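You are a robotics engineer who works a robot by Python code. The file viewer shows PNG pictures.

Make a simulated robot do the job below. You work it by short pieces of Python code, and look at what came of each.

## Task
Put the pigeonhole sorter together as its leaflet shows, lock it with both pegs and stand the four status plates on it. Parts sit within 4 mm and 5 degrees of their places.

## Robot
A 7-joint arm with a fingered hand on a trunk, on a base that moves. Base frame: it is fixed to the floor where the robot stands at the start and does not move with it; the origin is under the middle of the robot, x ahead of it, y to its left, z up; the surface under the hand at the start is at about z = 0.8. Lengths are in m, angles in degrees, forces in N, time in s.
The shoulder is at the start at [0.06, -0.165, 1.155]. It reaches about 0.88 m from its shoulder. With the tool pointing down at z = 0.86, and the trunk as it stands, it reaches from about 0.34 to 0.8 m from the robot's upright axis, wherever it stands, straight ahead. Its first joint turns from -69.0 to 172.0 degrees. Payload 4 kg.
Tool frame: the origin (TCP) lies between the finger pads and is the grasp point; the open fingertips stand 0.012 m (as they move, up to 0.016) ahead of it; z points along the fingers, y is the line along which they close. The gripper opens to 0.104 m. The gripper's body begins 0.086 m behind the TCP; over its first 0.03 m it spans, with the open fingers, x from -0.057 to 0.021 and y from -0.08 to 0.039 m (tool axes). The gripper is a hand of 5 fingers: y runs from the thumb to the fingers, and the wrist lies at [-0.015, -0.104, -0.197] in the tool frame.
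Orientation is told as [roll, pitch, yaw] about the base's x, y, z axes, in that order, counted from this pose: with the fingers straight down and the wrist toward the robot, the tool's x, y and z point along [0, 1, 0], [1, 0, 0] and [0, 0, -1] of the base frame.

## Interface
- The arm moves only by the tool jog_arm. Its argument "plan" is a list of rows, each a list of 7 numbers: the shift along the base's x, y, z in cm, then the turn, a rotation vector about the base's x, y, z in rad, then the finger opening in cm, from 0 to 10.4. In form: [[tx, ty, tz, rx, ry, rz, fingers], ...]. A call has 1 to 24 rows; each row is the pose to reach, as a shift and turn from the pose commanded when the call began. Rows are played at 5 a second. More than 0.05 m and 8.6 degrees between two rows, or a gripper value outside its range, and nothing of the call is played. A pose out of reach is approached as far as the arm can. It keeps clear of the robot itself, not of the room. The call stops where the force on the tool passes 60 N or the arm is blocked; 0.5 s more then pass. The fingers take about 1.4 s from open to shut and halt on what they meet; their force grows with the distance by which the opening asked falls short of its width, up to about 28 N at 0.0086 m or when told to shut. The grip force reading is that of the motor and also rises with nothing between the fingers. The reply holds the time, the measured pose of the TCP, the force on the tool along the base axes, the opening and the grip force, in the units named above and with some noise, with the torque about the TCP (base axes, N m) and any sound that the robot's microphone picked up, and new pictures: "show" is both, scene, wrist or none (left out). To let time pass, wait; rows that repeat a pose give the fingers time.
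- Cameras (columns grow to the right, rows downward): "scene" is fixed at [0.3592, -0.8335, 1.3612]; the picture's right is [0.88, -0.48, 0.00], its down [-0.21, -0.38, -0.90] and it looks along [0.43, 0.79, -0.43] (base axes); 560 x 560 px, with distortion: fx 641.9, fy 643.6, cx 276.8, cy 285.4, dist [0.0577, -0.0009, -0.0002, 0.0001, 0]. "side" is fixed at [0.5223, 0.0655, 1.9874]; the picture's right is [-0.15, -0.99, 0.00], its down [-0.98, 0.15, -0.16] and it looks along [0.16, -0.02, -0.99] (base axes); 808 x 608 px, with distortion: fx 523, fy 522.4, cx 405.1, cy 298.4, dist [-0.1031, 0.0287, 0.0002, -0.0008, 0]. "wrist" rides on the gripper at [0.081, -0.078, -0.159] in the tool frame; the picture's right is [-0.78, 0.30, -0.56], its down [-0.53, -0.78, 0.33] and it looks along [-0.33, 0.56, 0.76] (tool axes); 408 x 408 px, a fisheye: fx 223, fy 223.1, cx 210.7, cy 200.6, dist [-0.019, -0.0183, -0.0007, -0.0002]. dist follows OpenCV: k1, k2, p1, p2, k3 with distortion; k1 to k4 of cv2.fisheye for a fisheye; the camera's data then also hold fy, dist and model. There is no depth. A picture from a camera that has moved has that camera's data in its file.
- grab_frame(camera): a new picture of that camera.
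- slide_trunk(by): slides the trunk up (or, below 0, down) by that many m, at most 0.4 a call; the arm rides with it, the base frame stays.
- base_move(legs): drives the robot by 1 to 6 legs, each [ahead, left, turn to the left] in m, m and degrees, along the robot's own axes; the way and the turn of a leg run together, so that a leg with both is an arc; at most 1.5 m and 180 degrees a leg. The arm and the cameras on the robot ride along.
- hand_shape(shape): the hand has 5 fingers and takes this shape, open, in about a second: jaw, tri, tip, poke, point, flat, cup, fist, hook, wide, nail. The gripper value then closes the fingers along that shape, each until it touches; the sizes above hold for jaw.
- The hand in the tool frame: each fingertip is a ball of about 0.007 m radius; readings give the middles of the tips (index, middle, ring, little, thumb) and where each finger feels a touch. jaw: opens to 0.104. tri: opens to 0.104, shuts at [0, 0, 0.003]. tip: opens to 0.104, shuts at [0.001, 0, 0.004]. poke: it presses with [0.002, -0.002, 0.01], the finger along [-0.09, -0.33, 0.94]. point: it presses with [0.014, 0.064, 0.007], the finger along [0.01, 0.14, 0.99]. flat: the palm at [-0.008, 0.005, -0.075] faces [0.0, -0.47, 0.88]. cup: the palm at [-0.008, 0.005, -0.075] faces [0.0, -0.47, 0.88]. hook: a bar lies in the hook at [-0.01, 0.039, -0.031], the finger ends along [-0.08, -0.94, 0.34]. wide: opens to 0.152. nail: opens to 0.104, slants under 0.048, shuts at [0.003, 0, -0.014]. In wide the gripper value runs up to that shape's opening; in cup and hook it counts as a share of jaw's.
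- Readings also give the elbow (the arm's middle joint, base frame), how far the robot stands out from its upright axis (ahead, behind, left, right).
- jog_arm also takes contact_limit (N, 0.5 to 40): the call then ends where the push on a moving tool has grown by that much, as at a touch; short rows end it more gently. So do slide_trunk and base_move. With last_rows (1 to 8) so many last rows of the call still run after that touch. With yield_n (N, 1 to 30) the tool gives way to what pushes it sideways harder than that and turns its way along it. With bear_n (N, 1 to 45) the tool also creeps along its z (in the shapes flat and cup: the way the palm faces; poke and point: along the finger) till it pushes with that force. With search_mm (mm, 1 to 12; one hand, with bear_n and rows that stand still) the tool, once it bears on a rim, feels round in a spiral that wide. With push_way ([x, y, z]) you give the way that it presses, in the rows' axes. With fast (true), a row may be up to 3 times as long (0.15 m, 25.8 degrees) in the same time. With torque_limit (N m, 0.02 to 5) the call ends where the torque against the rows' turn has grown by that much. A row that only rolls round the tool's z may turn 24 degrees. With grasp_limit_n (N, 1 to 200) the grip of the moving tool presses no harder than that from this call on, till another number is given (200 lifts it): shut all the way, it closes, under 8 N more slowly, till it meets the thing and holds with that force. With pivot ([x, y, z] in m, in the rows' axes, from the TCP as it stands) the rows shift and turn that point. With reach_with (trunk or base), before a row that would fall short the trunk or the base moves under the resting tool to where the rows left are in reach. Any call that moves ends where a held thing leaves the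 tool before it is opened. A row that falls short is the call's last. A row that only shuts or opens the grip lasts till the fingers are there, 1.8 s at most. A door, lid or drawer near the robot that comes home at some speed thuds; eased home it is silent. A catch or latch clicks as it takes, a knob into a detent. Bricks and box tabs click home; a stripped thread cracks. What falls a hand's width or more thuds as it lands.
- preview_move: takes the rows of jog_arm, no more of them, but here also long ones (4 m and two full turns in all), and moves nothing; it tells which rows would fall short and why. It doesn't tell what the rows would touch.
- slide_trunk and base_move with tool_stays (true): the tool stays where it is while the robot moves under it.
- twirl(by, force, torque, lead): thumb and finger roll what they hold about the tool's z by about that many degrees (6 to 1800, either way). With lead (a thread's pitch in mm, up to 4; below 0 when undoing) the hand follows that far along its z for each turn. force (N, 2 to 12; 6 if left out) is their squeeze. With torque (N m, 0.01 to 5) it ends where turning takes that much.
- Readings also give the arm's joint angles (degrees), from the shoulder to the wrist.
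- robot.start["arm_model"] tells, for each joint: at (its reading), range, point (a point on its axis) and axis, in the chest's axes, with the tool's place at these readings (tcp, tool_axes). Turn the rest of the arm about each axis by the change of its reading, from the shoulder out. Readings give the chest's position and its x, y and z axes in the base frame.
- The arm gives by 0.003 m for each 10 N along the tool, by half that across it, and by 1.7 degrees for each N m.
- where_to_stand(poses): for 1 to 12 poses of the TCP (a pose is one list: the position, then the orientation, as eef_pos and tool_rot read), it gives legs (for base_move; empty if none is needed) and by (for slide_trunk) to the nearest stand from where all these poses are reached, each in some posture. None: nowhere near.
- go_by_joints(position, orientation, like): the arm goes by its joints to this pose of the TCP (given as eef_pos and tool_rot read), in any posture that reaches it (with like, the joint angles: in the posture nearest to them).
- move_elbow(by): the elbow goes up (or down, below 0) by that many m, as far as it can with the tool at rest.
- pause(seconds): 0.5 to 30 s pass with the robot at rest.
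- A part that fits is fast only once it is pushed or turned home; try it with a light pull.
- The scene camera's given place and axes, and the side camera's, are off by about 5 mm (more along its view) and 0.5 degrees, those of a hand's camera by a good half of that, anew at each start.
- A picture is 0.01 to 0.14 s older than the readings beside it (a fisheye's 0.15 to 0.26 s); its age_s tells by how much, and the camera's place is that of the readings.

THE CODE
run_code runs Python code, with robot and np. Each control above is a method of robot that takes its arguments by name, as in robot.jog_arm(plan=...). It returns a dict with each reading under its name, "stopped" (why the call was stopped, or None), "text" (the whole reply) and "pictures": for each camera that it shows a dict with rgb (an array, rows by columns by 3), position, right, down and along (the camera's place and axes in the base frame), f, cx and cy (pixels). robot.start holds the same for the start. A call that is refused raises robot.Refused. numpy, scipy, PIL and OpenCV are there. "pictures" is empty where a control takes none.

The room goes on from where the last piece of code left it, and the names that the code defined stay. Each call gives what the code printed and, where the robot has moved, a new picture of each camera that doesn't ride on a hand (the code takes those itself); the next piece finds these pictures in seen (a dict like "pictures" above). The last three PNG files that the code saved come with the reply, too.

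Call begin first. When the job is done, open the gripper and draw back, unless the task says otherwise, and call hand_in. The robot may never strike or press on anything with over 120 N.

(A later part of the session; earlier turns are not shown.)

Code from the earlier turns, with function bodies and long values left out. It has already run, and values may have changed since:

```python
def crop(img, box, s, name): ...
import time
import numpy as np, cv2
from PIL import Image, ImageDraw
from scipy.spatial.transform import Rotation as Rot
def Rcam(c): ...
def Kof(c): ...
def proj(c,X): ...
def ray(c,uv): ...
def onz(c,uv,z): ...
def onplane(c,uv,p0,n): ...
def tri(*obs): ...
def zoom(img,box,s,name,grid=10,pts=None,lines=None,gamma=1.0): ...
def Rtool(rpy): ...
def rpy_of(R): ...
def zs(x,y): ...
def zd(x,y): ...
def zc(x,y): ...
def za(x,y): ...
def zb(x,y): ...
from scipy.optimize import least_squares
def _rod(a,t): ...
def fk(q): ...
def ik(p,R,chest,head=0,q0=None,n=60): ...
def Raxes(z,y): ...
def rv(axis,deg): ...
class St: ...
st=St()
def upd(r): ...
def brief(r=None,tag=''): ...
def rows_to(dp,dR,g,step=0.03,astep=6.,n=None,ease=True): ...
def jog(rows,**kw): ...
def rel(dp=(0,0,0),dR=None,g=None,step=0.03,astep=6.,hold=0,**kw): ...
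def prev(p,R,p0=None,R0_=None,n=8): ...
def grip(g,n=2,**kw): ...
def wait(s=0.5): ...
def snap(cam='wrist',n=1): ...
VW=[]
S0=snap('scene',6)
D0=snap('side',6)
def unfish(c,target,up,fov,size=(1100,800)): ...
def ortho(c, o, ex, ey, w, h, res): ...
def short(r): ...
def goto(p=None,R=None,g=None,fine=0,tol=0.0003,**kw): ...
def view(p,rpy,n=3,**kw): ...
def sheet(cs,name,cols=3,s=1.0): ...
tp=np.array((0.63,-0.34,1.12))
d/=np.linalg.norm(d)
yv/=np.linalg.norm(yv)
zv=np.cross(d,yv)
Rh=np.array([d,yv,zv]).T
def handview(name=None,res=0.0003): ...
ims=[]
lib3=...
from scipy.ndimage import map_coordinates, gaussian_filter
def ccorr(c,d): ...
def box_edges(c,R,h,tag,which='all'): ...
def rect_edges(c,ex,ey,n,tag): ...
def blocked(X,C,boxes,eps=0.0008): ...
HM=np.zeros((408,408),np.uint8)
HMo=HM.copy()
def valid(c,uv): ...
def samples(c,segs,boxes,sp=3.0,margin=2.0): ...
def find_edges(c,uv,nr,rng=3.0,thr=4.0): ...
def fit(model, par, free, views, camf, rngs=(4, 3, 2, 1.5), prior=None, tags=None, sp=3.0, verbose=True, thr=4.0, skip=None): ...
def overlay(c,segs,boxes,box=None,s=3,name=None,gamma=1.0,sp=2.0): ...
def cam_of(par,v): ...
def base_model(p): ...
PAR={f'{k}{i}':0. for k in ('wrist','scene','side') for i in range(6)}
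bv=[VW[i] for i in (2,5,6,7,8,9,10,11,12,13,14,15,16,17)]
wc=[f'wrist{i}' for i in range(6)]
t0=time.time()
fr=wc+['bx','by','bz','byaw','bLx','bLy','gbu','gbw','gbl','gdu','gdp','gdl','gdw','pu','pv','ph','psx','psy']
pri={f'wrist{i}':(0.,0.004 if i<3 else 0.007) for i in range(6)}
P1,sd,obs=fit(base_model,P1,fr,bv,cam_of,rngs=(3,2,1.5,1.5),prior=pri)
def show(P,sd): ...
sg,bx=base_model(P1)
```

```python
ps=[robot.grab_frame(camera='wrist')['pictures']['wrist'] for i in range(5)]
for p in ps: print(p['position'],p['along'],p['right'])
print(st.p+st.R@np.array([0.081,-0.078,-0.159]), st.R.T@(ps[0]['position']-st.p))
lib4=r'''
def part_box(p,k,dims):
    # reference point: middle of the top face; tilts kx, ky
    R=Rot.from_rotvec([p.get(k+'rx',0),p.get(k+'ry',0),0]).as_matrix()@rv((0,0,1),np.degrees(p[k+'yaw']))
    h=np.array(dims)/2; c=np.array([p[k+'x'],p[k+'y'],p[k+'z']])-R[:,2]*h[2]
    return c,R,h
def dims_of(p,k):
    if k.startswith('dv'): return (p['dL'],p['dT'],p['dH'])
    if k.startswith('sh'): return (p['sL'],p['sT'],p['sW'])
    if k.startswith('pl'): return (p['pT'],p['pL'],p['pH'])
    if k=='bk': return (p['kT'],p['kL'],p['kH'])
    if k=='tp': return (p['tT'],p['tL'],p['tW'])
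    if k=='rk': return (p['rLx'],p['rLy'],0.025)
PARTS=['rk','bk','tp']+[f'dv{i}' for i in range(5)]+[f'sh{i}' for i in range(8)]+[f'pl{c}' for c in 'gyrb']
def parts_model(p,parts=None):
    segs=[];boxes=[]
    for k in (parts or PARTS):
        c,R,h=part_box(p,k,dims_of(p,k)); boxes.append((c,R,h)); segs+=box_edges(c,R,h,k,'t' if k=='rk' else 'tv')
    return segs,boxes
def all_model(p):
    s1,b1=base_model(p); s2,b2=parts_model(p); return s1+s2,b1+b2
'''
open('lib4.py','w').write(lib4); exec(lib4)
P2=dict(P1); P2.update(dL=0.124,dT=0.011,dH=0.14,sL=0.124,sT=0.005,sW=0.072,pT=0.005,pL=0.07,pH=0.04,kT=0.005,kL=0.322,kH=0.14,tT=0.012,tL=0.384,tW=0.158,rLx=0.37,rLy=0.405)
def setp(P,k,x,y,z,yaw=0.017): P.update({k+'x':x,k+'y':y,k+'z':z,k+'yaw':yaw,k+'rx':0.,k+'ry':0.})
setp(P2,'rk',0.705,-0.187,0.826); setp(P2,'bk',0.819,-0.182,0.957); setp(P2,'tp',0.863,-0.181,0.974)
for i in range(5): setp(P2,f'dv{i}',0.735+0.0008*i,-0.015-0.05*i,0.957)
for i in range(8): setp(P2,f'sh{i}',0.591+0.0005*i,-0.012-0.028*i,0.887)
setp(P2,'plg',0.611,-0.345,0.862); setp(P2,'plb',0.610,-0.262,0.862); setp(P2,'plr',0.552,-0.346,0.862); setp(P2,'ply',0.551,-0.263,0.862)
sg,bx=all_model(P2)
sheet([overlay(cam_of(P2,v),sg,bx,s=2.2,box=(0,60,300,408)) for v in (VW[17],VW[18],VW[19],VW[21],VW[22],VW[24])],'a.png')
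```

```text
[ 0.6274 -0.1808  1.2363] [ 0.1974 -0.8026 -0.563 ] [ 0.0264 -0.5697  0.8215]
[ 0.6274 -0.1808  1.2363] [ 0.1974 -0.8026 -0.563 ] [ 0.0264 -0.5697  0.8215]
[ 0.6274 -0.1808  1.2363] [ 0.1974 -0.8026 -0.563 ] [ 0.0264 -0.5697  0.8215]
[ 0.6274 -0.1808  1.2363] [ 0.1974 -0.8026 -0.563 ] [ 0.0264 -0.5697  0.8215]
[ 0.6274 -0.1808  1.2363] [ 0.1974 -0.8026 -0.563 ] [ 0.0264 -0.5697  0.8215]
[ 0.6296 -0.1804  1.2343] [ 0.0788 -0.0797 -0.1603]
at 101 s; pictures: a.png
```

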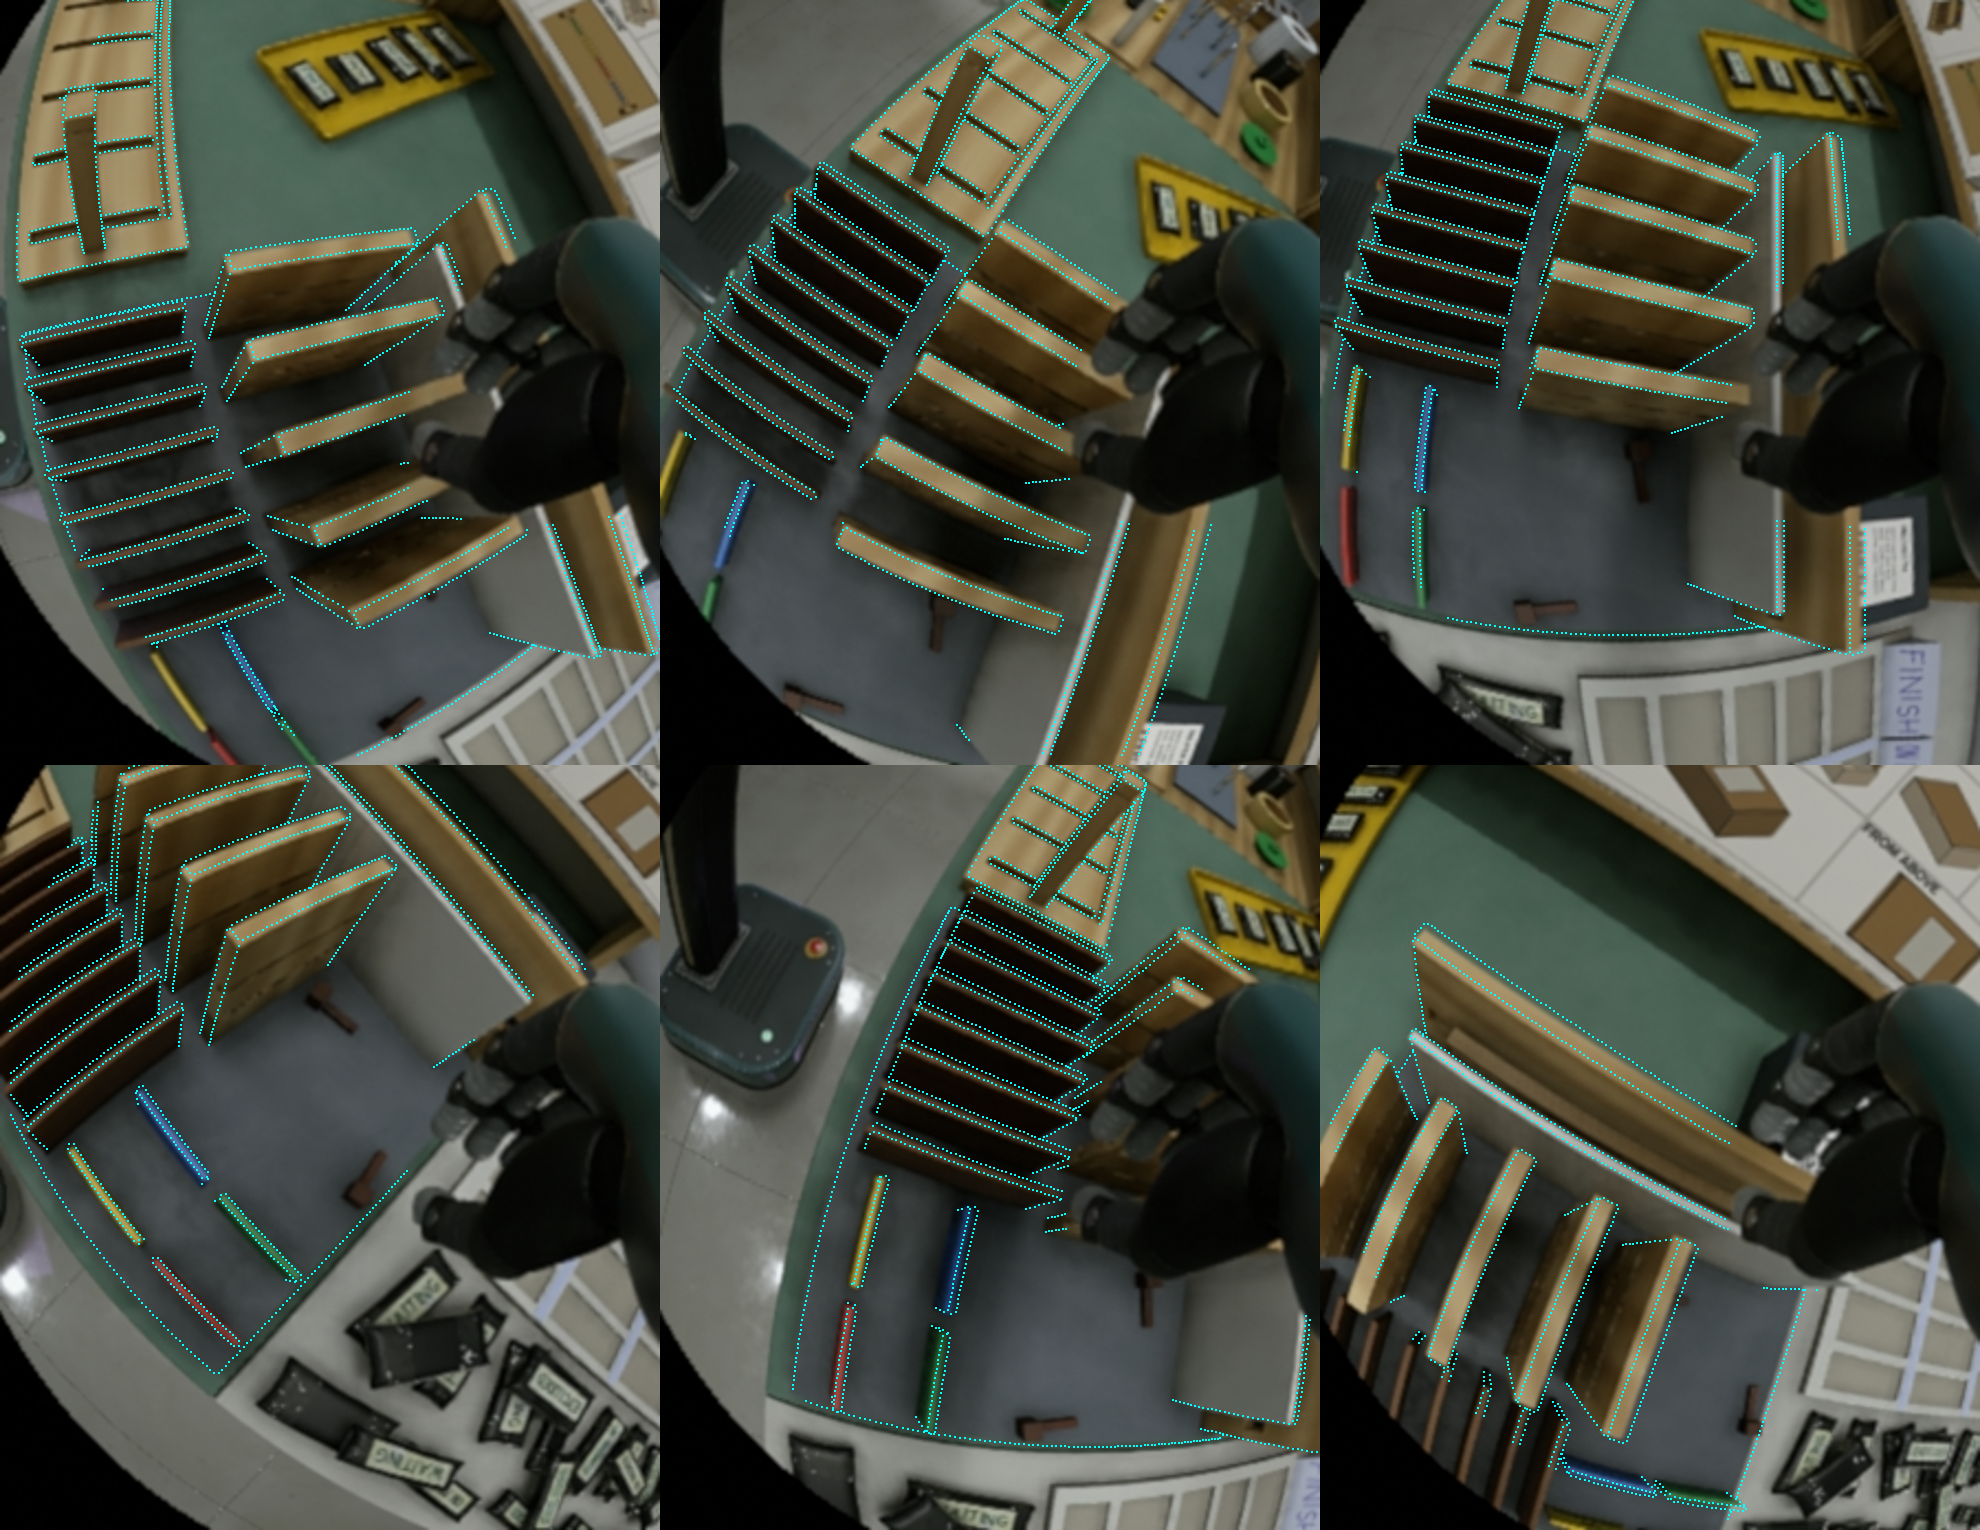

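```python
Rr0=None
for i,v in enumerate(VW):
    t=v['tR'].T@(v['position']-v['tp']); Rr=Rot.from_matrix(v['tR'].T@Rcam(v).T)
    if Rr0 is None: Rr0=Rr
    print(i,v['tp'],np.round(t*1000,1),np.round(np.degrees((Rr*Rr0.inv()).as_rotvec()),2))
c=snap(); v=c; print(v['tR'].T@(v['position']-v['tp']), np.round(np.degrees((Rot.from_matrix(v['tR'].T@Rcam(v).T)*Rr0.inv()).as_rotvec()),2))
print(st.r['text'])
```

```text
0 [ 0.5053 -0.133   1.034 ] [  79.9  -79.2 -160.4] [0. 0. 0.]
1 [ 0.5059 -0.1328  1.1729] [  79.9  -79.  -162.3] [ 0.07  0.19 -0.06]
2 [0.6472 0.0194 1.1735] [  78.8  -77.9 -160.9] [0.15 0.09 0.06]
3 [0.9811 0.1017 1.0987] [  79.5  -78.2 -160. ] [-0.05 -0.07 -0.15]
4 [0.9824 0.1897 1.0992] [  80.7  -77.6 -160.2] [-0.01 -0.03 -0.09]
5 [0.6584 0.1692 1.0802] [  79.3  -79.8 -161. ] [ 0.04  0.17 -0.02]
6 [0.6608 0.3008 1.0789] [  79.5  -79.  -160.1] [ 0.08 -0.   -0.12]
7 [0.5686 0.2228 1.0398] [  80.4  -78.3 -160.6] [ 0.17 -0.07  0.06]
8 [0.5813 0.2468 1.0406] [  79.5  -80.2 -160.4] [-0.16  0.01  0.  ]
9 [0.6197 0.3302 1.0488] [  80.9  -79.  -160. ] [ 0.1  -0.05 -0.1 ]
10 [0.6213 0.1807 1.0515] [  80.4  -78.4 -161.2] [ 0.11  0.04 -0.04]
11 [0.637  0.2502 1.06  ] [  80.6  -80.9 -159.3] [ 0.02  0.05 -0.01]
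12 [0.602  0.1994 1.0493] [  81.5  -78.2 -161.4] [-0.03 -0.1  -0.  ]
13 [0.5823 0.1513 1.0495] [  80.   -77.3 -161.2] [ 0.07 -0.15  0.09]
14 [0.5978 0.079  1.0612] [  80.5  -77.9 -161. ] [-0.01 -0.09  0.18]
15 [0.6208 0.1503 1.0594] [  80.7  -78.7 -159.4] [ 0.05  0.   -0.02]
16 [ 0.699  -0.0796  1.039 ] [  80.2  -77.5 -159.3] [ 0.02 -0.08  0.02]
17 [ 0.7218 -0.1218  1.0401] [  80.4  -79.  -159.6] [-0.11  0.02  0.04]
18 [ 0.7394 -0.121   1.0419] [  80.3  -77.4 -160.1] [ 0.11 -0.05  0.2 ]
19 [ 0.7607 -0.2381  1.0386] [  81.1  -77.9 -160.5] [ 0.04 -0.11  0.14]
20 [ 0.7979 -0.3306  1.039 ] [  80.7  -77.5 -161.2] [-0.07 -0.09  0.01]
21 [ 0.6601 -0.3601  1.0009] [  79.   -77.5 -160.4] [ 0.09 -0.03  0.02]
22 [ 0.6195 -0.2213  1.0011] [  79.6  -78.7 -160.2] [ 0.1   0.12 -0.04]
23 [ 0.6011 -0.2185  0.9996] [  79.9  -77.6 -160.4] [ 0.09  0.   -0.11]
24 [ 0.8195 -0.1972  1.0523] [  80.5  -78.  -159.9] [-0.09 -0.04  0.07]
[ 0.0788 -0.0797 -0.1603] [-0.06 -0.24 -0.07]
t: 101.3
eef_pos: [0.6323, -0.3384, 1.1205]
tool_rot: [-23.4, 0.0, -28.6]
wrist_force: [-0.9, -0.5, -0.3]
mean force: [0.15, -0.22, -0.03]
moment: [0.01, -0.02, 0.01]
grip_width: 0.0056
grip_force: 0.1
shape: tri
fingertips: [[0.0081, 0.0104, 0.0044], [-0.0084, 0.0105, 0.004], [-0.025, -0.0072, -0.0551], [-0.0366, -0.0081, -0.0623], [-0.0004, -0.0109, 0.0035]]
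joint angles: [-26.9, 113.5, 12.9, 107.4, 59.7, -67.7, 61.0]
elbow: [0.2842, -0.327, 1.4162]
trunk travel left (down, up): [-0.797, 0.113]
robot x, y, heading: [0.1411, 0.1456, -0.0]
stands out: [0.547, 0.24, 0.24, 0.556]
chest position: [0.1439, 0.1453, 1.3008]
chest axes: [[1.0, -0.0001, -0.0018], [0.0001, 1.0, 0.0039], [0.0018, -0.0039, 1.0]]
at 101 s; pictures: none, as the robot has not moved
```

```python
MT=np.mean([v['tR'].T@(v['position']-v['tp']) for v in VW],0)
MR=Rot.from_matrix([v['tR'].T@Rcam(v).T for v in VW]).mean().as_matrix()
print(MT,MR)
def cam_of(par,v):
    k=v['cam']
    if k=='wrist':
        c=dict(v); c['position']=v['tp']+v['tR']@MT; c['right'],c['down'],c['along']=(v['tR']@MR).T
    else: c=v
    return ccorr(c,[par[f'{k}{i}'] for i in range(6)])
P1b,sd,obs=fit(base_model,P1,fr,bv,cam_of,rngs=(2,1.5,1.5),prior=pri); show(P1b,sd)
```

```text
[ 0.0801 -0.0784 -0.1604] [[-0.7762 -0.5346 -0.3341]
 [ 0.2958 -0.7768  0.5559]
 [-0.5567  0.3327  0.7612]]
med|res| per view [(277, 0.18), (469, 0.21), (517, 0.14), (472, 0.16), (598, 0.14), (460, 0.21), (560, 0.27), (517, 0.99), (572, 0.19), (453, 0.22), (313, 0.28), (391, 0.19), (100, 0.3), (282, 0.27)]
wrist0=2.22(0.34) wrist1=0.13(0.32) wrist2=4.42(0.24) wrist3=-1.67(0.71) wrist4=0.57(0.81) wrist5=2.00(0.49) bx=589.19(0.09) by=250.29(0.08) bz=822.31(0.23) byaw=21.98(0.48) bLx=158.85(0.15) bLy=385.09(0.31) gbu=65.65(0.10) gbw=5.63(0.15) gbl=325.87(50.00) gdu=-4.28(0.25) gdp=78.13(0.05) gdl=125.05(0.48) gdw=12.03(0.11) pu=-4.15(0.15) pv=172.58(0.20) ph=164.91(0.42) psx=19.48(0.21) psy=19.30(0.28)
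at 101 s; pictures: none, as the robot has not moved
```

```python
def cam_of(par,v):
    k=v['cam']
    if k=='wrist':
        c=dict(v); p1=v['tp']+v['tR']@MT; R1=v['tR']@MR
        w=Rot.from_matrix(Rcam(v).T@R1.T).as_rotvec()
        c['position']=p1+par.get('al_t',0)*(v['position']-p1); c['right'],c['down'],c['along']=(Rot.from_rotvec(par.get('al_r',0)*w).as_matrix()@R1).T
    else: c=v
    return ccorr(c,[par[f'{k}{i}']+par.get(f"v{v.get('id')}_{i}",0) for i in range(6)])
for i,v in enumerate(VW): v['id']=i
P1b['al_t']=0.5; P1b['al_r']=0.5
P1c,sd,obs=fit(base_model,P1b,fr+['al_t','al_r'],bv,cam_of,rngs=(2,1.5,1.5),prior={**pri,'al_t':2.,'al_r':2.}); show(P1c,sd)
# per view shifts
for v in bv:
    Q=dict(P1b); Q['al_t']=0;Q['al_r']=0; ks=[f"v{v['id']}_{i}" for i in range(6)]; Q.update({k:0. for k in ks})
    Q,sd,o=fit(base_model,Q,ks,[v],cam_of,rngs=(2,1.5),verbose=False,prior={k:(0,0.002 if i<3 else 0.002) for i,k in enumerate(ks)})
    c0=cam_of({**P1b,'al_t':0,'al_r':0},v); c1=cam_of(Q,v)
    p1=v['tp']+v['tR']@MT
    print(v['id'],'fit shift',np.round((c1['position']-c0['position'])*1000,1),'reported',np.round((v['position']-p1)*1000,1),'rot',np.round(np.degrees(Rot.from_matrix(Rcam(c1).T@Rcam(c0)).as_rotvec()),2),np.round(np.degrees(Rot.from_matrix(Rcam(v).T@(v['tR']@MR).T).as_rotvec()),2))
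```

```text
med|res| per view [(277, 0.15), (472, 0.09), (516, 0.12), (473, 0.19), (600, 0.17), (462, 0.45), (556, 0.12), (523, 0.4), (569, 0.11), (454, 0.3), (309, 0.14), (394, 0.16), (100, 0.27), (283, 0.28)]
wrist0=1.78(0.34) wrist1=0.27(0.30) wrist2=4.13(0.24) wrist3=-2.20(0.68) wrist4=0.17(0.78) wrist5=2.70(0.47) bx=588.55(0.09) by=250.30(0.09) bz=822.66(0.26) byaw=22.92(0.47) bLx=158.76(0.15) bLy=384.83(0.31) gbu=65.72(0.10) gbw=5.57(0.14) gbl=325.81(50.00) gdu=-4.21(0.23) gdp=78.04(0.05) gdl=125.10(0.46) gdw=11.99(0.10) pu=-4.08(0.15) pv=172.50(0.21) ph=164.57(0.39) psx=19.55(0.21) psy=19.47(0.28) al_t=558.25(50.50) al_r=663.46(57.56)
2 fit shift [-0.2 -0.9  0.7] reported [ 0.5 -1.3  0.4] rot [-0.01 -0.01 -0.02] [ 0.1   0.12 -0.06]
5 fit shift [-0.4  0.2  0.5] reported [-1.4 -0.9  0.6] rot [ 0.03  0.   -0.03] [0.18 0.01 0.02]
6 fit shift [ 0.2 -0.1 -0.5] reported [-0.6 -0.6 -0.3] rot [-0.01 -0.01  0.04] [0.01 0.05 0.12]
7 fit shift [-0.1 -0.4  0.7] reported [0.2 0.2 0.2] rot [-0.01  0.03 -0.01] [-0.05  0.14 -0.05]
8 fit shift [-0.1 -0.1 -0.2] reported [-0.8 -1.7 -0.1] rot [ 0.02 -0.06  0.05] [ 0.15 -0.12  0.  ]
9 fit shift [-0.4  0.3  0. ] reported [-0.7 -0.6 -0.5] rot [ 0.    0.01 -0.02] [-0.07 -0.04  0.1 ]
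10 fit shift [-0.1 -0.3 -0.5] reported [-0.2  0.1  0.8] rot [-0.06 -0.01 -0.03] [-0.08  0.06  0.05]
11 fit shift [ 1.1 -1.9  0.1] reported [ 0.5 -2.7 -0.5] rot [-0.05 -0.06 -0.04] [-0.01  0.07 -0.  ]
12 fit shift [-0.4  0.2  0.6] reported [-1.3  0.5  1. ] rot [ 0.01 -0.05 -0.03] [ 0.01 -0.11 -0.03]
13 fit shift [-0.6 -0.3  0.8] reported [ 0.6 -0.2  1.2] rot [-0.01  0.02 -0.02] [-0.08  0.04 -0.15]
14 fit shift [0.6 0.1 0.4] reported [0.6 0.1 0.6] rot [ 0.01 -0.03 -0.07] [-0.07 -0.01 -0.18]
15 fit shift [-0.2  0.2 -0.4] reported [-0.   0.1 -1.2] rot [-0.   -0.01 -0.01] [0.01 0.03 0.01]
16 fit shift [ 0.9  0.1 -0.4] reported [ 0.9 -0.  -1.1] rot [-0.   -0.01 -0.01] [-0.07 -0.01 -0.01]
17 fit shift [-0.3  0.3  0.7] reported [-0.6 -0.2 -0.9] rot [ 0.03 -0.03  0.  ] [ 0.12 -0.08 -0.04]
at 101 s; pictures: none, as the robot has not moved
```

```python
P3=dict(P2); P3.update(P1c); P3['al_t']=0.55; P3['al_r']=0.6
rvw=[VW[i] for i in (0,2,5,14,16,17,18,19,20,21,22,23,24)]
for i in (0,2): VW[i]['mask']=HMo
P3['rkx']=0.700;P3['rLx']=0.375; P3['tpx']=0.861
t0=time.time()
pos=[k+a for k in PARTS if k!='rk' for a in ('x','y','z')]
P3,sd,obs=fit(parts_model,P3,pos+['rkx','rky','rkyaw','rLx','rLy'],rvw,cam_of,rngs=(3,2),sp=4,prior={k:0.003 for k in pos})
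dm=['dL','dT','sL','sT','pT','pL','kT','kL','tT','tL']
ang=[k+'yaw' for k in PARTS if k!='rk']+['bkry','tpry']+[f'dv{i}rx' for i in range(5)]
P3,sd,obs=fit(parts_model,P3,pos+dm+ang+['rkx','rky','rkyaw','rLx','rLy'],rvw,cam_of,rngs=(2,1.5),sp=4,prior={**{k:0.003 for k in pos+dm},**{k:0.02 for k in ang}})
print(time.time()-t0)
for k in PARTS: print(k,[round(P3[k+a]*1000,1) for a in ('x','y','z','yaw','rx','ry')])
print({k:round(P3[k]*1000,2) for k in dm+['rLx','rLy']})
sg,bx=all_model(P3)
sheet([overlay(cam_of(P3,v),sg,bx,s=2.2,box=(0,60,300,408)) for v in (VW[17],VW[18],VW[19],VW[21],VW[22],VW[24])],'a.png')
```

```text
med|res| per view [(636, 0.35), (341, 0.71), (363, 0.55), (297, 0.46), (686, 0.42), (743, 0.43), (687, 0.41), (821, 0.45), (490, 0.4), (792, 0.37), (615, 0.43), (798, 0.4), (492, 0.38)]
med|res| per view [(621, 0.23), (328, 0.58), (340, 0.43), (286, 0.25), (655, 0.2), (732, 0.33), (668, 0.3), (804, 0.46), (481, 0.25), (788, 0.18), (607, 0.26), (795, 0.25), (490, 0.25)]
37.48454213142395
rk [np.float64(698.1), np.float64(-185.6), 826.0, np.float64(4.2), 0.0, 0.0]
bk [np.float64(819.2), np.float64(-182.3), np.float64(951.1), np.float64(21.5), 0.0, np.float64(-6.1)]
tp [np.float64(862.1), np.float64(-180.9), np.float64(967.3), np.float64(21.8), 0.0, np.float64(-9.6)]
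dv0 [np.float64(733.8), np.float64(-13.6), np.float64(950.5), np.float64(26.6), np.float64(1.8), 0.0]
dv1 [np.float64(734.6), np.float64(-63.6), np.float64(950.6), np.float64(26.9), np.float64(1.1), 0.0]
dv2 [np.float64(735.7), np.float64(-113.5), np.float64(950.3), np.float64(28.0), np.float64(1.5), 0.0]
dv3 [np.float64(737.0), np.float64(-163.7), np.float64(950.5), np.float64(25.7), np.float64(0.8), 0.0]
dv4 [np.float64(738.3), np.float64(-214.0), np.float64(951.4), np.float64(23.1), np.float64(5.6), 0.0]
sh0 [np.float64(589.1), np.float64(-13.0), np.float64(888.1), np.float64(26.9), 0.0, 0.0]
sh1 [np.float64(589.9), np.float64(-40.3), np.float64(881.6), np.float64(25.4), 0.0, 0.0]
sh2 [np.float64(590.3), np.float64(-68.2), np.float64(881.5), np.float64(24.6), 0.0, 0.0]
sh3 [np.float64(591.1), np.float64(-96.3), np.float64(881.5), np.float64(23.2), 0.0, 0.0]
sh4 [np.float64(590.9), np.float64(-124.4), np.float64(881.5), np.float64(23.2), 0.0, 0.0]
sh5 [np.float64(592.0), np.float64(-152.4), np.float64(881.4), np.float64(25.1), 0.0, 0.0]
sh6 [np.float64(592.5), np.float64(-180.4), np.float64(881.5), np.float64(24.9), 0.0, 0.0]
sh7 [np.float64(593.1), np.float64(-208.3), np.float64(881.3), np.float64(24.6), 0.0, 0.0]
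plg [np.float64(610.8), np.float64(-344.3), np.float64(853.3), np.float64(20.5), 0.0, 0.0]
ply [np.float64(549.6), np.float64(-263.7), np.float64(862.1), np.float64(19.9), 0.0, 0.0]
plr [np.float64(550.9), np.float64(-346.1), np.float64(863.2), np.float64(17.9), 0.0, 0.0]
plb [np.float64(609.2), np.float64(-261.5), np.float64(853.4), np.float64(20.9), 0.0, 0.0]
{'dL': np.float64(124.38), 'dT': np.float64(12.35), 'sL': np.float64(126.02), 'sT': np.float64(5.17), 'pT': np.float64(4.68), 'pL': np.float64(69.7), 'kT': np.float64(6.27), 'kL': np.float64(323.42), 'tT': np.float64(12.24), 'tL': np.float64(384.78), 'rLx': np.float64(376.18), 'rLy': np.float64(406.34)}
at 101 s; pictures: a.png
```

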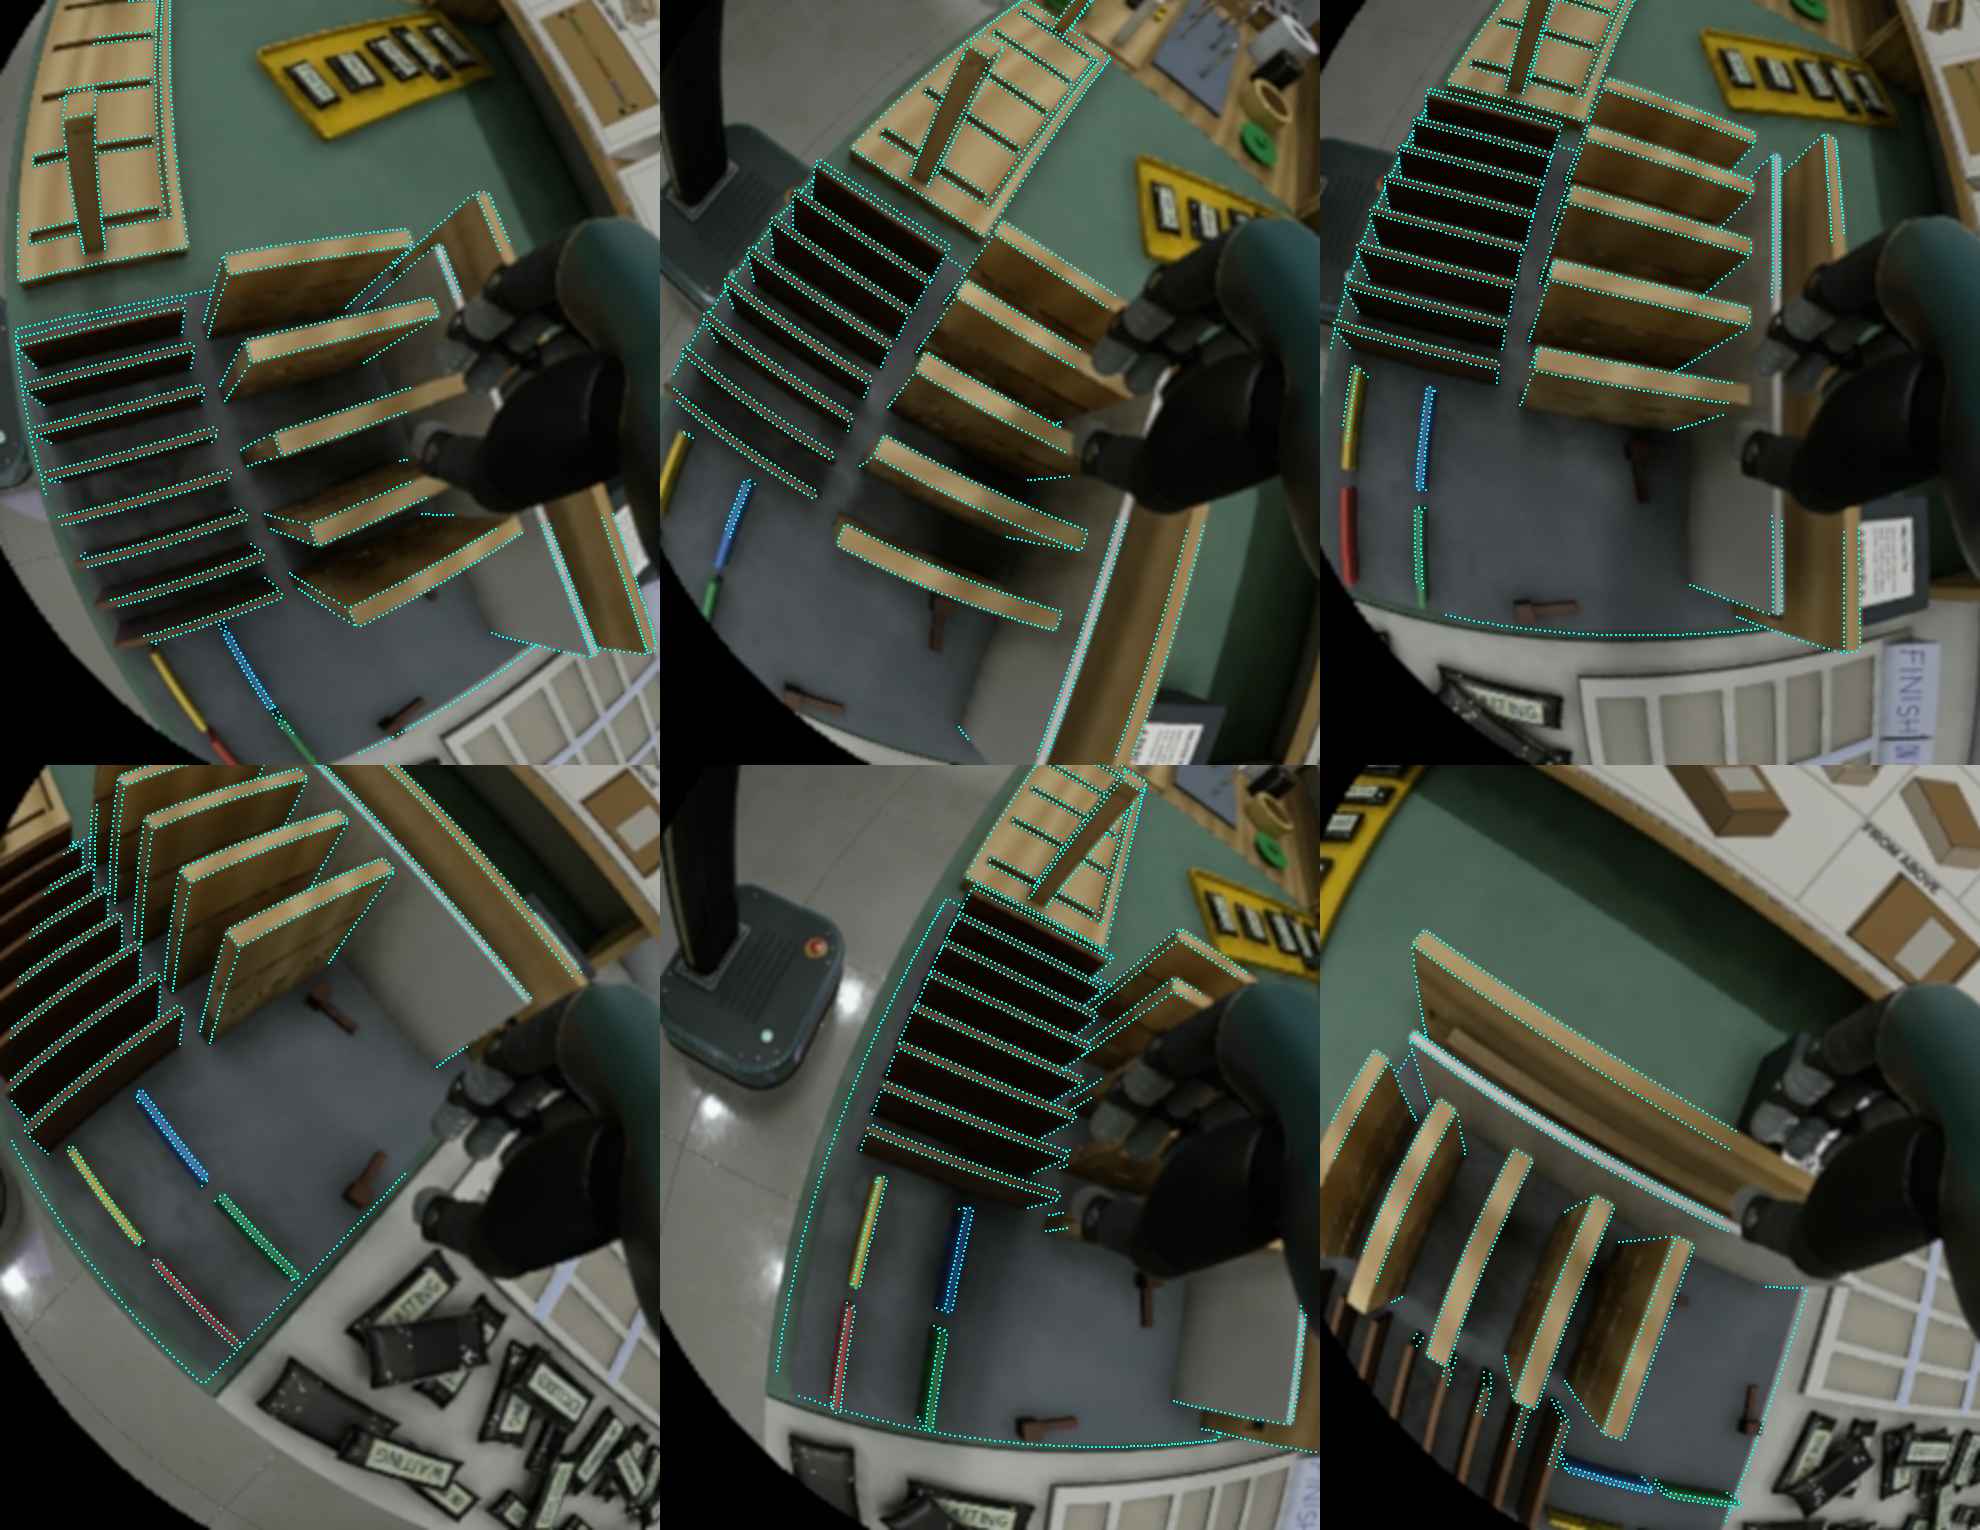

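```python
setp(P3,'sh0',0.589,-0.0123,0.8815,0.023); setp(P3,'ply',0.5495,-0.263,0.8533,0.023); setp(P3,'plr',0.5513,-0.346,0.8533,0.023); setp(P3,'rk',0.700,-0.184,0.820,0.023); P3['rLx']=0.368; P3['rLy']=0.402
S1=snap('scene',6); D1=snap('side',6)
m=np.zeros((560,560),np.uint8); cv2.fillPoly(m,[np.array([(100,0),(230,0),(340,160),(340,250),(300,275),(250,270),(230,170)],np.int32)],1); S1['mask']=m
m=np.zeros((560,560),np.uint8); cv2.fillPoly(m,[np.array([(0,90),(120,180),(175,250),(175,295),(140,290),(120,245),(80,240),(62,305),(40,305),(0,220)],np.int32)],1); S0['mask']=m
m=np.zeros((608,808),np.uint8); cv2.fillPoly(m,[np.array([(540,275),(610,235),(808,235),(808,608),(600,340),(540,305)],np.int32)],1); D1['mask']=m
sc=[f'scene{i}' for i in range(6)]; dc=[f'side{i}' for i in range(6)]
prc={k:(0.,0.006 if int(k[-1])<3 else 0.01) for k in sc+dc}
# first guess for the scene camera from a few corners
def corner(P,k,s):
    c,R,h=part_box(P,k,dims_of(P,k)); return c+R@(h*np.array(s))
cs=[(corner(P3,'tp',(-1,-1,1)),zs(1134,353)),(corner(P3,'tp',(-1,1,1)),zs(622,38)),(corner(P3,'bk',(-1,-1,1)),zs(997,379)),(corner(P3,'dv4',(-1,-1,1)),zs(531,333)),(corner(P3,'dv0',(-1,-1,1)),zs(338,155)),(corner(P3,'sh0',(-1,0,1)),zs(62,344)),(corner(P3,'plr',(0,-1,1)),zs(433,872)),(corner(P3,'plb',(0,1,1)),zs(402,579))]
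f=lambda d:np.r_[(proj(ccorr(S0,d),[a for a,b in cs])-np.array([b for a,b in cs])).ravel(),d[:3]/0.012,d[3:]/0.02]
d=least_squares(f,np.zeros(6)).x; print(d,f(d)[:16]); P3.update(zip(sc,d))
P3,sd,obs=fit(all_model,P3,sc+dc,[S1,S0,D1],cam_of,rngs=(3,2,1.5),prior=prc,tags=['base','post','dv','sh','bk','tp']); show(P3,sd)
fr2=[k+a for k in ('sh0','ply','plr','rk') for a in ('x','y','z','yaw')]+['rLx','rLy']
P3,sd,obs=fit(parts_model,P3,fr2,rvw+[S1,D1],cam_of,rngs=(3,2,1.5),prior={k:0.003 for k in fr2}); show(P3,sd)
sg,bx=all_model(P3)
overlay(cam_of(P3,S1),sg,bx,s=3,box=(30,180,490,560),name='a.png')
overlay(cam_of(P3,D1),sg,bx,s=3.5,box=(200,170,630,430),name='b.png')
```

```text
[ 0.0027  0.0056 -0.0055  0.0003  0.0057 -0.0056] [-0.5103 -0.3028 -0.5253  0.0494 -0.0872  0.1165  1.1017 -0.7953  0.7668  0.5142 -0.1346 -0.3988 -0.0363  0.9692 -0.518  -0.2725]
med|res| per view [(1816, 0.14), (1758, 0.13), (1233, 0.12)]
scene0=1.40(0.51) scene1=1.87(0.37) scene2=-8.06(0.36) scene3=4.19(0.42) scene4=3.83(0.52) scene5=-3.93(0.38) side0=0.98(2.16) side1=2.28(3.25) side2=1.72(0.67) side3=-1.75(2.87) side4=1.47(1.90) side5=2.02(0.51)
med|res| per view [(831, 0.21), (447, 0.44), (479, 0.37), (404, 0.21), (873, 0.18), (980, 0.29), (909, 0.27), (1070, 0.41), (647, 0.24), (1060, 0.16), (822, 0.21), (1126, 0.27), (681, 0.24), (1696, 0.18), (922, 0.14)]
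sh0x=588.87(0.31) sh0y=-12.35(0.12) sh0z=881.34(0.19) sh0yaw=23.94(2.20) plyx=549.14(0.15) plyy=-264.58(0.84) plyz=853.39(0.55) plyyaw=23.03(2.77) plrx=550.87(0.17) plry=-347.12(0.71) plrz=855.10(0.66) plryaw=23.26(2.73) rkx=701.22(1.28) rky=-184.34(0.14) rkz=824.64(0.18) rkyaw=23.55(0.84) rLx=366.70(2.55) rLy=404.45(0.29)
at 101 s; pictures: a.png, b.png
```

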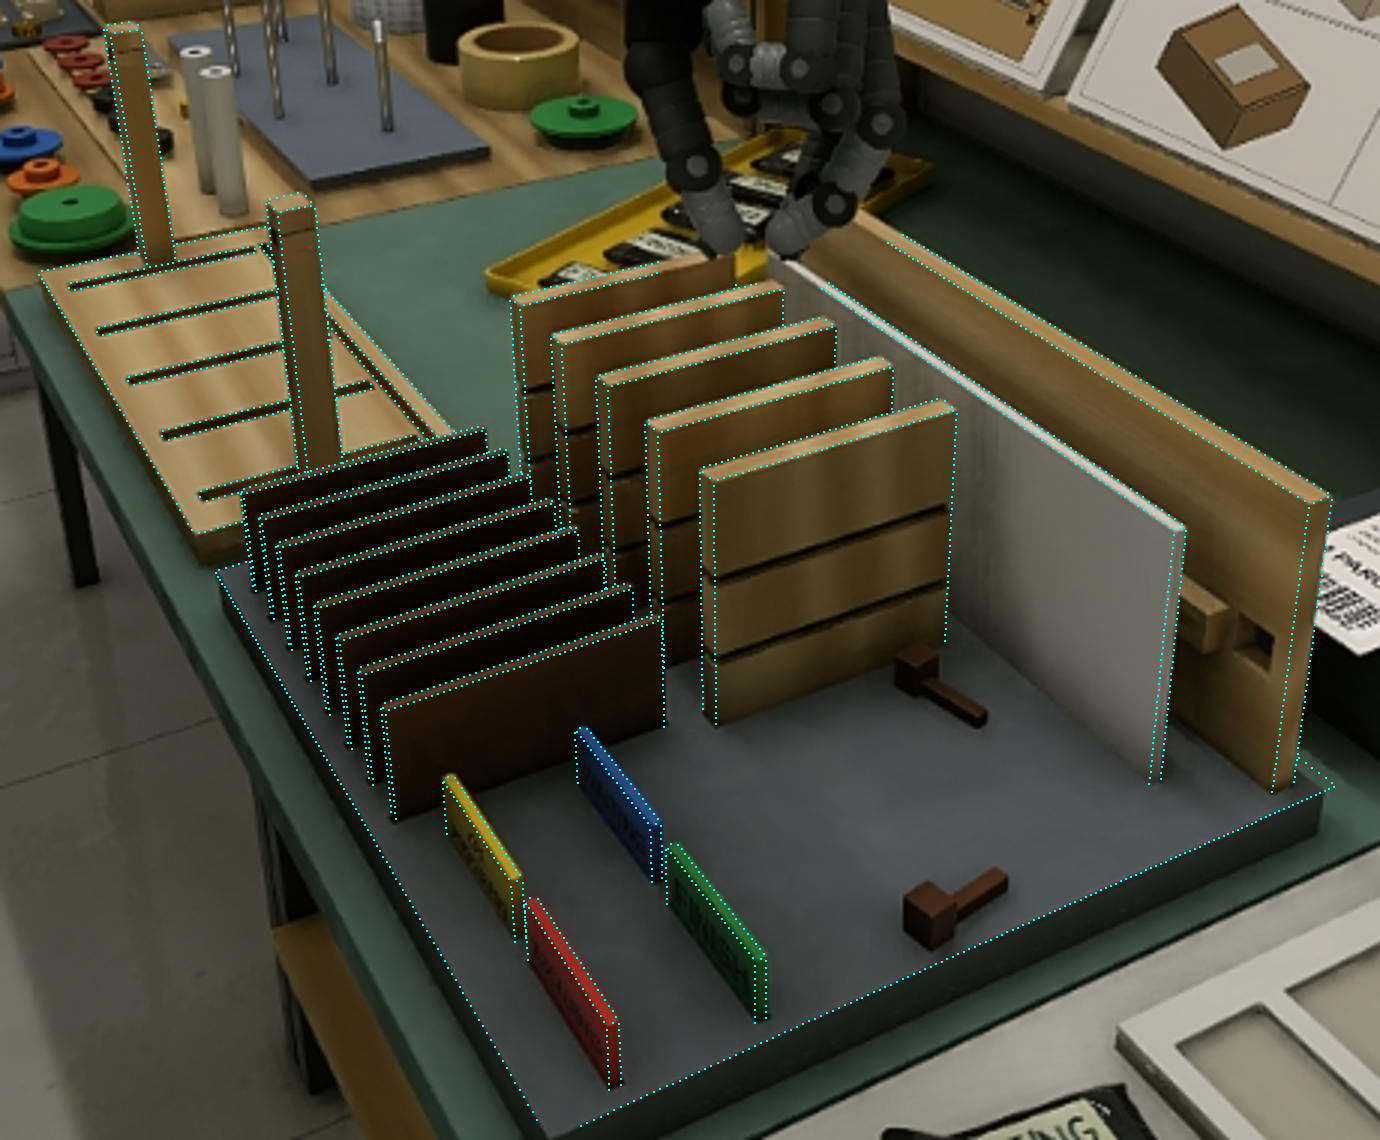

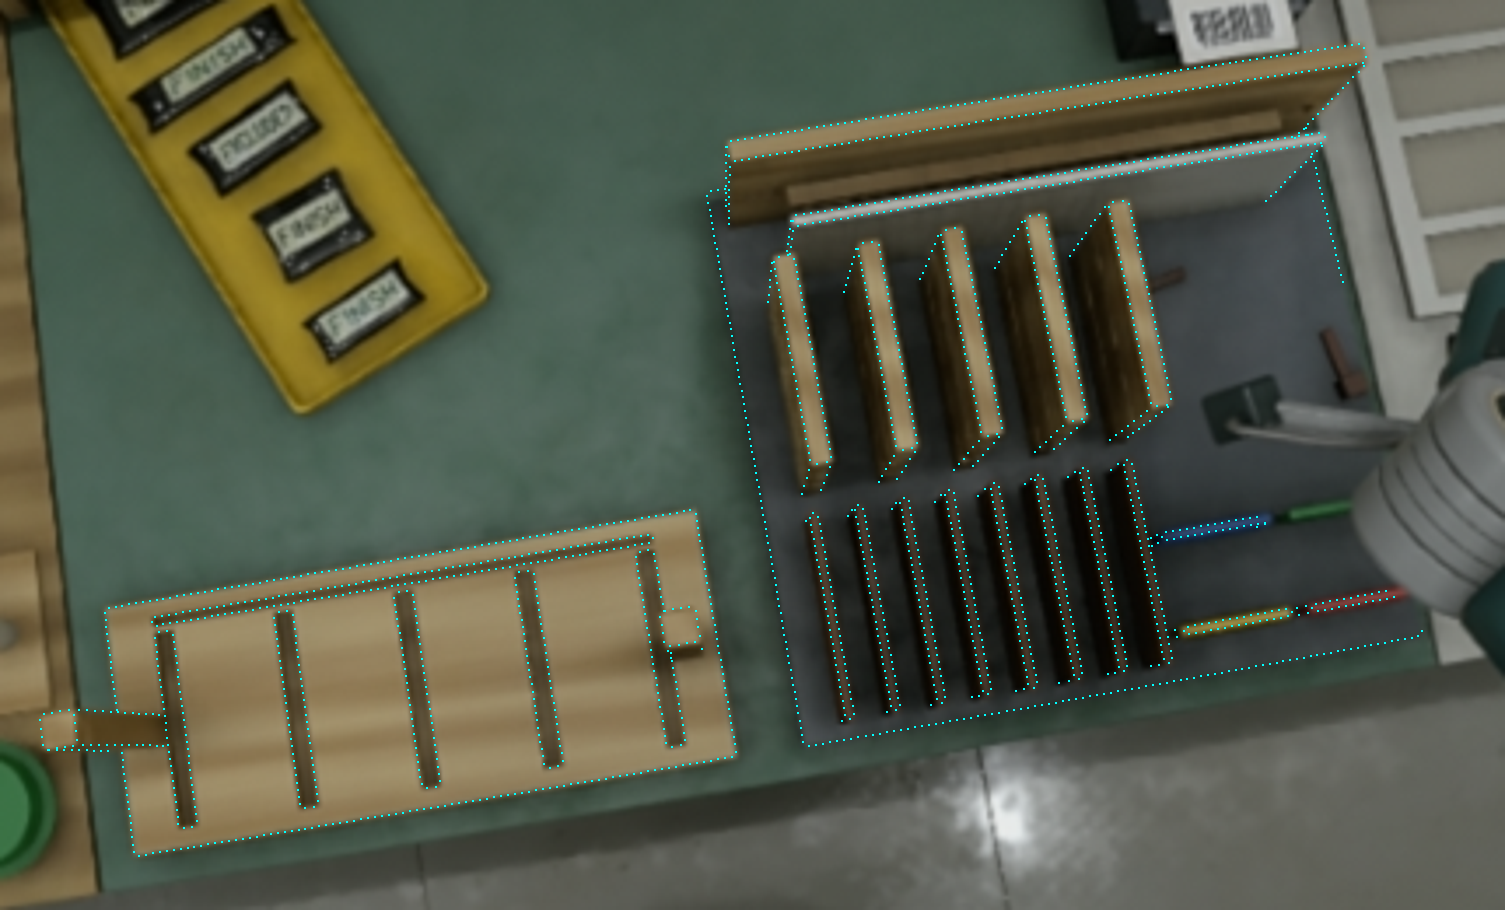

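```python
P3['rkx']=0.6975;P3['rLx']=0.359
allv=[VW[i] for i in (0,2,5,6,7,8,9,10,11,12,13,14,15,16,17,18,19,20,21,22,23,24)]
pv=[f"v{v['id']}_{i}" for v in allv for i in range(3)]
for k in pv: P3.setdefault(k,0.)
frA=wc+sc+dc+['bx','by','bz','byaw','bLx','bLy','gbu','gbw','gbl','gdu','gdp','gdl','gdw','pu','pv','ph','psx','psy']+pos+dm+ang+['rkx','rky','rkz','rkyaw','rLx','rLy']+pv
prA={**pri,**prc,**{k:(0.,0.0002) for k in pv},**{k:0.003 for k in pos+dm},**{k:0.02 for k in ang}}
t0=time.time()
P4,sd,obs=fit(all_model,P3,frA,allv+[S1,D1],cam_of,rngs=(1.5,1.2),sp=5,prior=prA); print(time.time()-t0)
show(P4,{k:sd[k] for k in frA[:36]+dm})
for k in PARTS: print(k,[float(round(P4[k+a]*1000,1)) for a in ('x','y','z','yaw','rx','ry')])
print([np.round([P4[f"v{v['id']}_{i}"]*1000 for i in range(3)],1).tolist() for v in allv])
def gridim(im,res,step=0.01,x0=0,y0=0,sx=1,sy=-1,gamma=0.7):
    im=Image.fromarray((255*(im/255.)**gamma).astype(np.uint8)); d=ImageDraw.Draw(im)
    for i in range(int(im.width*res/step)+1):
        d.line([i*step/res,0,i*step/res,8],fill=(255,255,0)); d.text((i*step/res+2,8),f'{(x0+sx*i*step)*1000:.0f}',fill=(255,255,0))
        for j in range(int(im.height*res/step)+1): d.ellipse([i*step/res-1,j*step/res-1,i*step/res+1,j*step/res+1],fill=(0,255,255))
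    for j in range(int(im.height*res/step)+1): d.line([0,j*step/res,8,j*step/res],fill=(255,255,0)); d.text((10,j*step/res),f'{(y0+sy*j*step)*1000:.0f}',fill=(255,255,0))
    return im
cS=cam_of(P4,S1)
c,R,h=part_box(P4,'dv4',dims_of(P4,'dv4')); o=c+R@np.array([-0.08,-h[1],h[2]+0.01])
gridim(ortho(cS,o,R[:,0],-R[:,2],0.16,0.15,0.00015),0.00015,x0=-0.08,y0=0.01).save('a.png')
c,R,h=part_box(P4,'tp',dims_of(P4,'tp')); o=c+R@np.array([-h[0],-0.11,h[2]+0.01])
i1=gridim(ortho(cS,o,-R[:,1],-R[:,2],0.1,0.17,0.00015),0.00015,x0=-0.11,sx=-1,y0=0.01)
o=c+R@np.array([-0.04,-0.156,h[2]+0.01])
i2=gridim(ortho(cS,o,R[:,0],-R[:,2],0.07,0.17,0.00015),0.00015,x0=-0.04,y0=0.01)
sheet([i1,i2],'b.png',cols=2)
```

```text
med|res| per view [(606, 0.23), (425, 0.2), (553, 0.16), (525, 0.19), (410, 0.18), (543, 0.15), (276, 0.24), (424, 0.14), (368, 0.28), (405, 0.12), (563, 0.23), (427, 0.14), (527, 0.22), (576, 0.15), (753, 0.19), (745, 0.19), (805, 0.17), (383, 0.11), (613, 0.13), (668, 0.2), (705, 0.2), (399, 0.11), (1232, 0.09), (829, 0.09)]
27.924797296524048
wrist0=2.33(0.24) wrist1=0.12(0.22) wrist2=4.40(0.23) wrist3=-0.98(0.42) wrist4=0.62(0.49) wrist5=1.23(0.34) scene0=0.50(0.75) scene1=0.36(0.88) scene2=-10.37(0.69) scene3=5.82(0.91) scene4=2.53(0.73) scene5=-5.20(0.79) side0=0.74(2.34) side1=-0.24(3.62) side2=2.04(0.89) side3=0.18(3.19) side4=1.29(2.05) side5=2.11(0.61) bx=588.72(0.12) by=250.16(0.11) bz=822.55(0.30) byaw=21.38(0.50) bLx=158.80(0.17) bLy=384.97(0.32) gbu=65.69(0.12) gbw=5.70(0.18) gbl=325.78(50.00) gdu=-4.16(0.23) gdp=78.04(0.06) gdl=125.15(0.44) gdw=11.99(0.12) pu=-4.13(0.15) pv=172.37(0.20) ph=164.94(0.39) psx=19.60(0.23) psy=19.38(0.36) dL=124.52(0.27) dT=12.37(0.09) sL=127.15(0.30) sT=5.09(0.08) pT=4.87(0.16) pL=69.23(0.93) kT=6.30(0.18) kL=323.73(0.72) tT=12.23(0.20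) tL=384.45(0.54)
rk [698.3, -184.8, 824.1, 21.0, 0.0, 0.0]
bk [819.8, -182.6, 950.5, 21.7, 0.0, -2.9]
tp [862.6, -181.5, 967.3, 21.4, 0.0, -8.6]
dv0 [734.3, -14.0, 950.8, 24.0, 1.9, 0.0]
dv1 [735.3, -63.9, 950.7, 23.5, -0.4, 0.0]
dv2 [736.3, -113.9, 950.7, 23.5, 0.4, 0.0]
dv3 [737.5, -163.9, 950.7, 23.1, -0.3, 0.0]
dv4 [738.6, -213.9, 950.7, 21.4, -1.5, 0.0]
sh0 [589.0, -12.3, 881.4, 22.9, 0.0, 0.0]
sh1 [589.6, -40.2, 881.4, 23.5, 0.0, 0.0]
sh2 [590.3, -68.2, 881.5, 23.1, 0.0, 0.0]
sh3 [590.8, -96.2, 881.5, 22.3, 0.0, 0.0]
sh4 [591.2, -124.2, 881.5, 22.1, 0.0, 0.0]
sh5 [592.1, -152.2, 881.5, 23.9, 0.0, 0.0]
sh6 [592.3, -180.2, 881.5, 23.6, 0.0, 0.0]
sh7 [593.2, -208.2, 881.3, 23.1, 0.0, 0.0]
plg [611.1, -344.8, 853.5, 21.6, 0.0, 0.0]
ply [549.3, -263.9, 853.2, 22.5, 0.0, 0.0]
plr [551.0, -346.8, 853.7, 23.2, 0.0, 0.0]
plb [609.4, -261.6, 853.2, 23.0, 0.0, 0.0]
[[-0.3, -0.2, -0.2], [0.2, 0.2, 0.0], [0.0, 0.0, 0.0], [0.1, -0.1, 0.1], [0.2, 0.1, 0.0], [-0.2, -0.3, 0.1], [-0.1, -0.3, 0.1], [-0.2, 0.1, -0.0], [-0.0, 0.5, -0.1], [-0.0, -0.0, 0.0], [-0.0, 0.3, -0.3], [-0.1, -0.0, -0.1], [0.0, 0.2, -0.1], [-0.1, 0.0, -0.1], [-0.1, -0.5, -0.1], [-0.1, -0.1, 0.2], [-0.3, 0.6, 0.0], [0.1, -0.2, 0.0], [0.1, -0.2, -0.1], [0.2, -0.1, 0.1], [0.1, -0.0, 0.2], [0.4, 0.1, 0.1]]
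at 101 s; pictures: a.png, b.png
```

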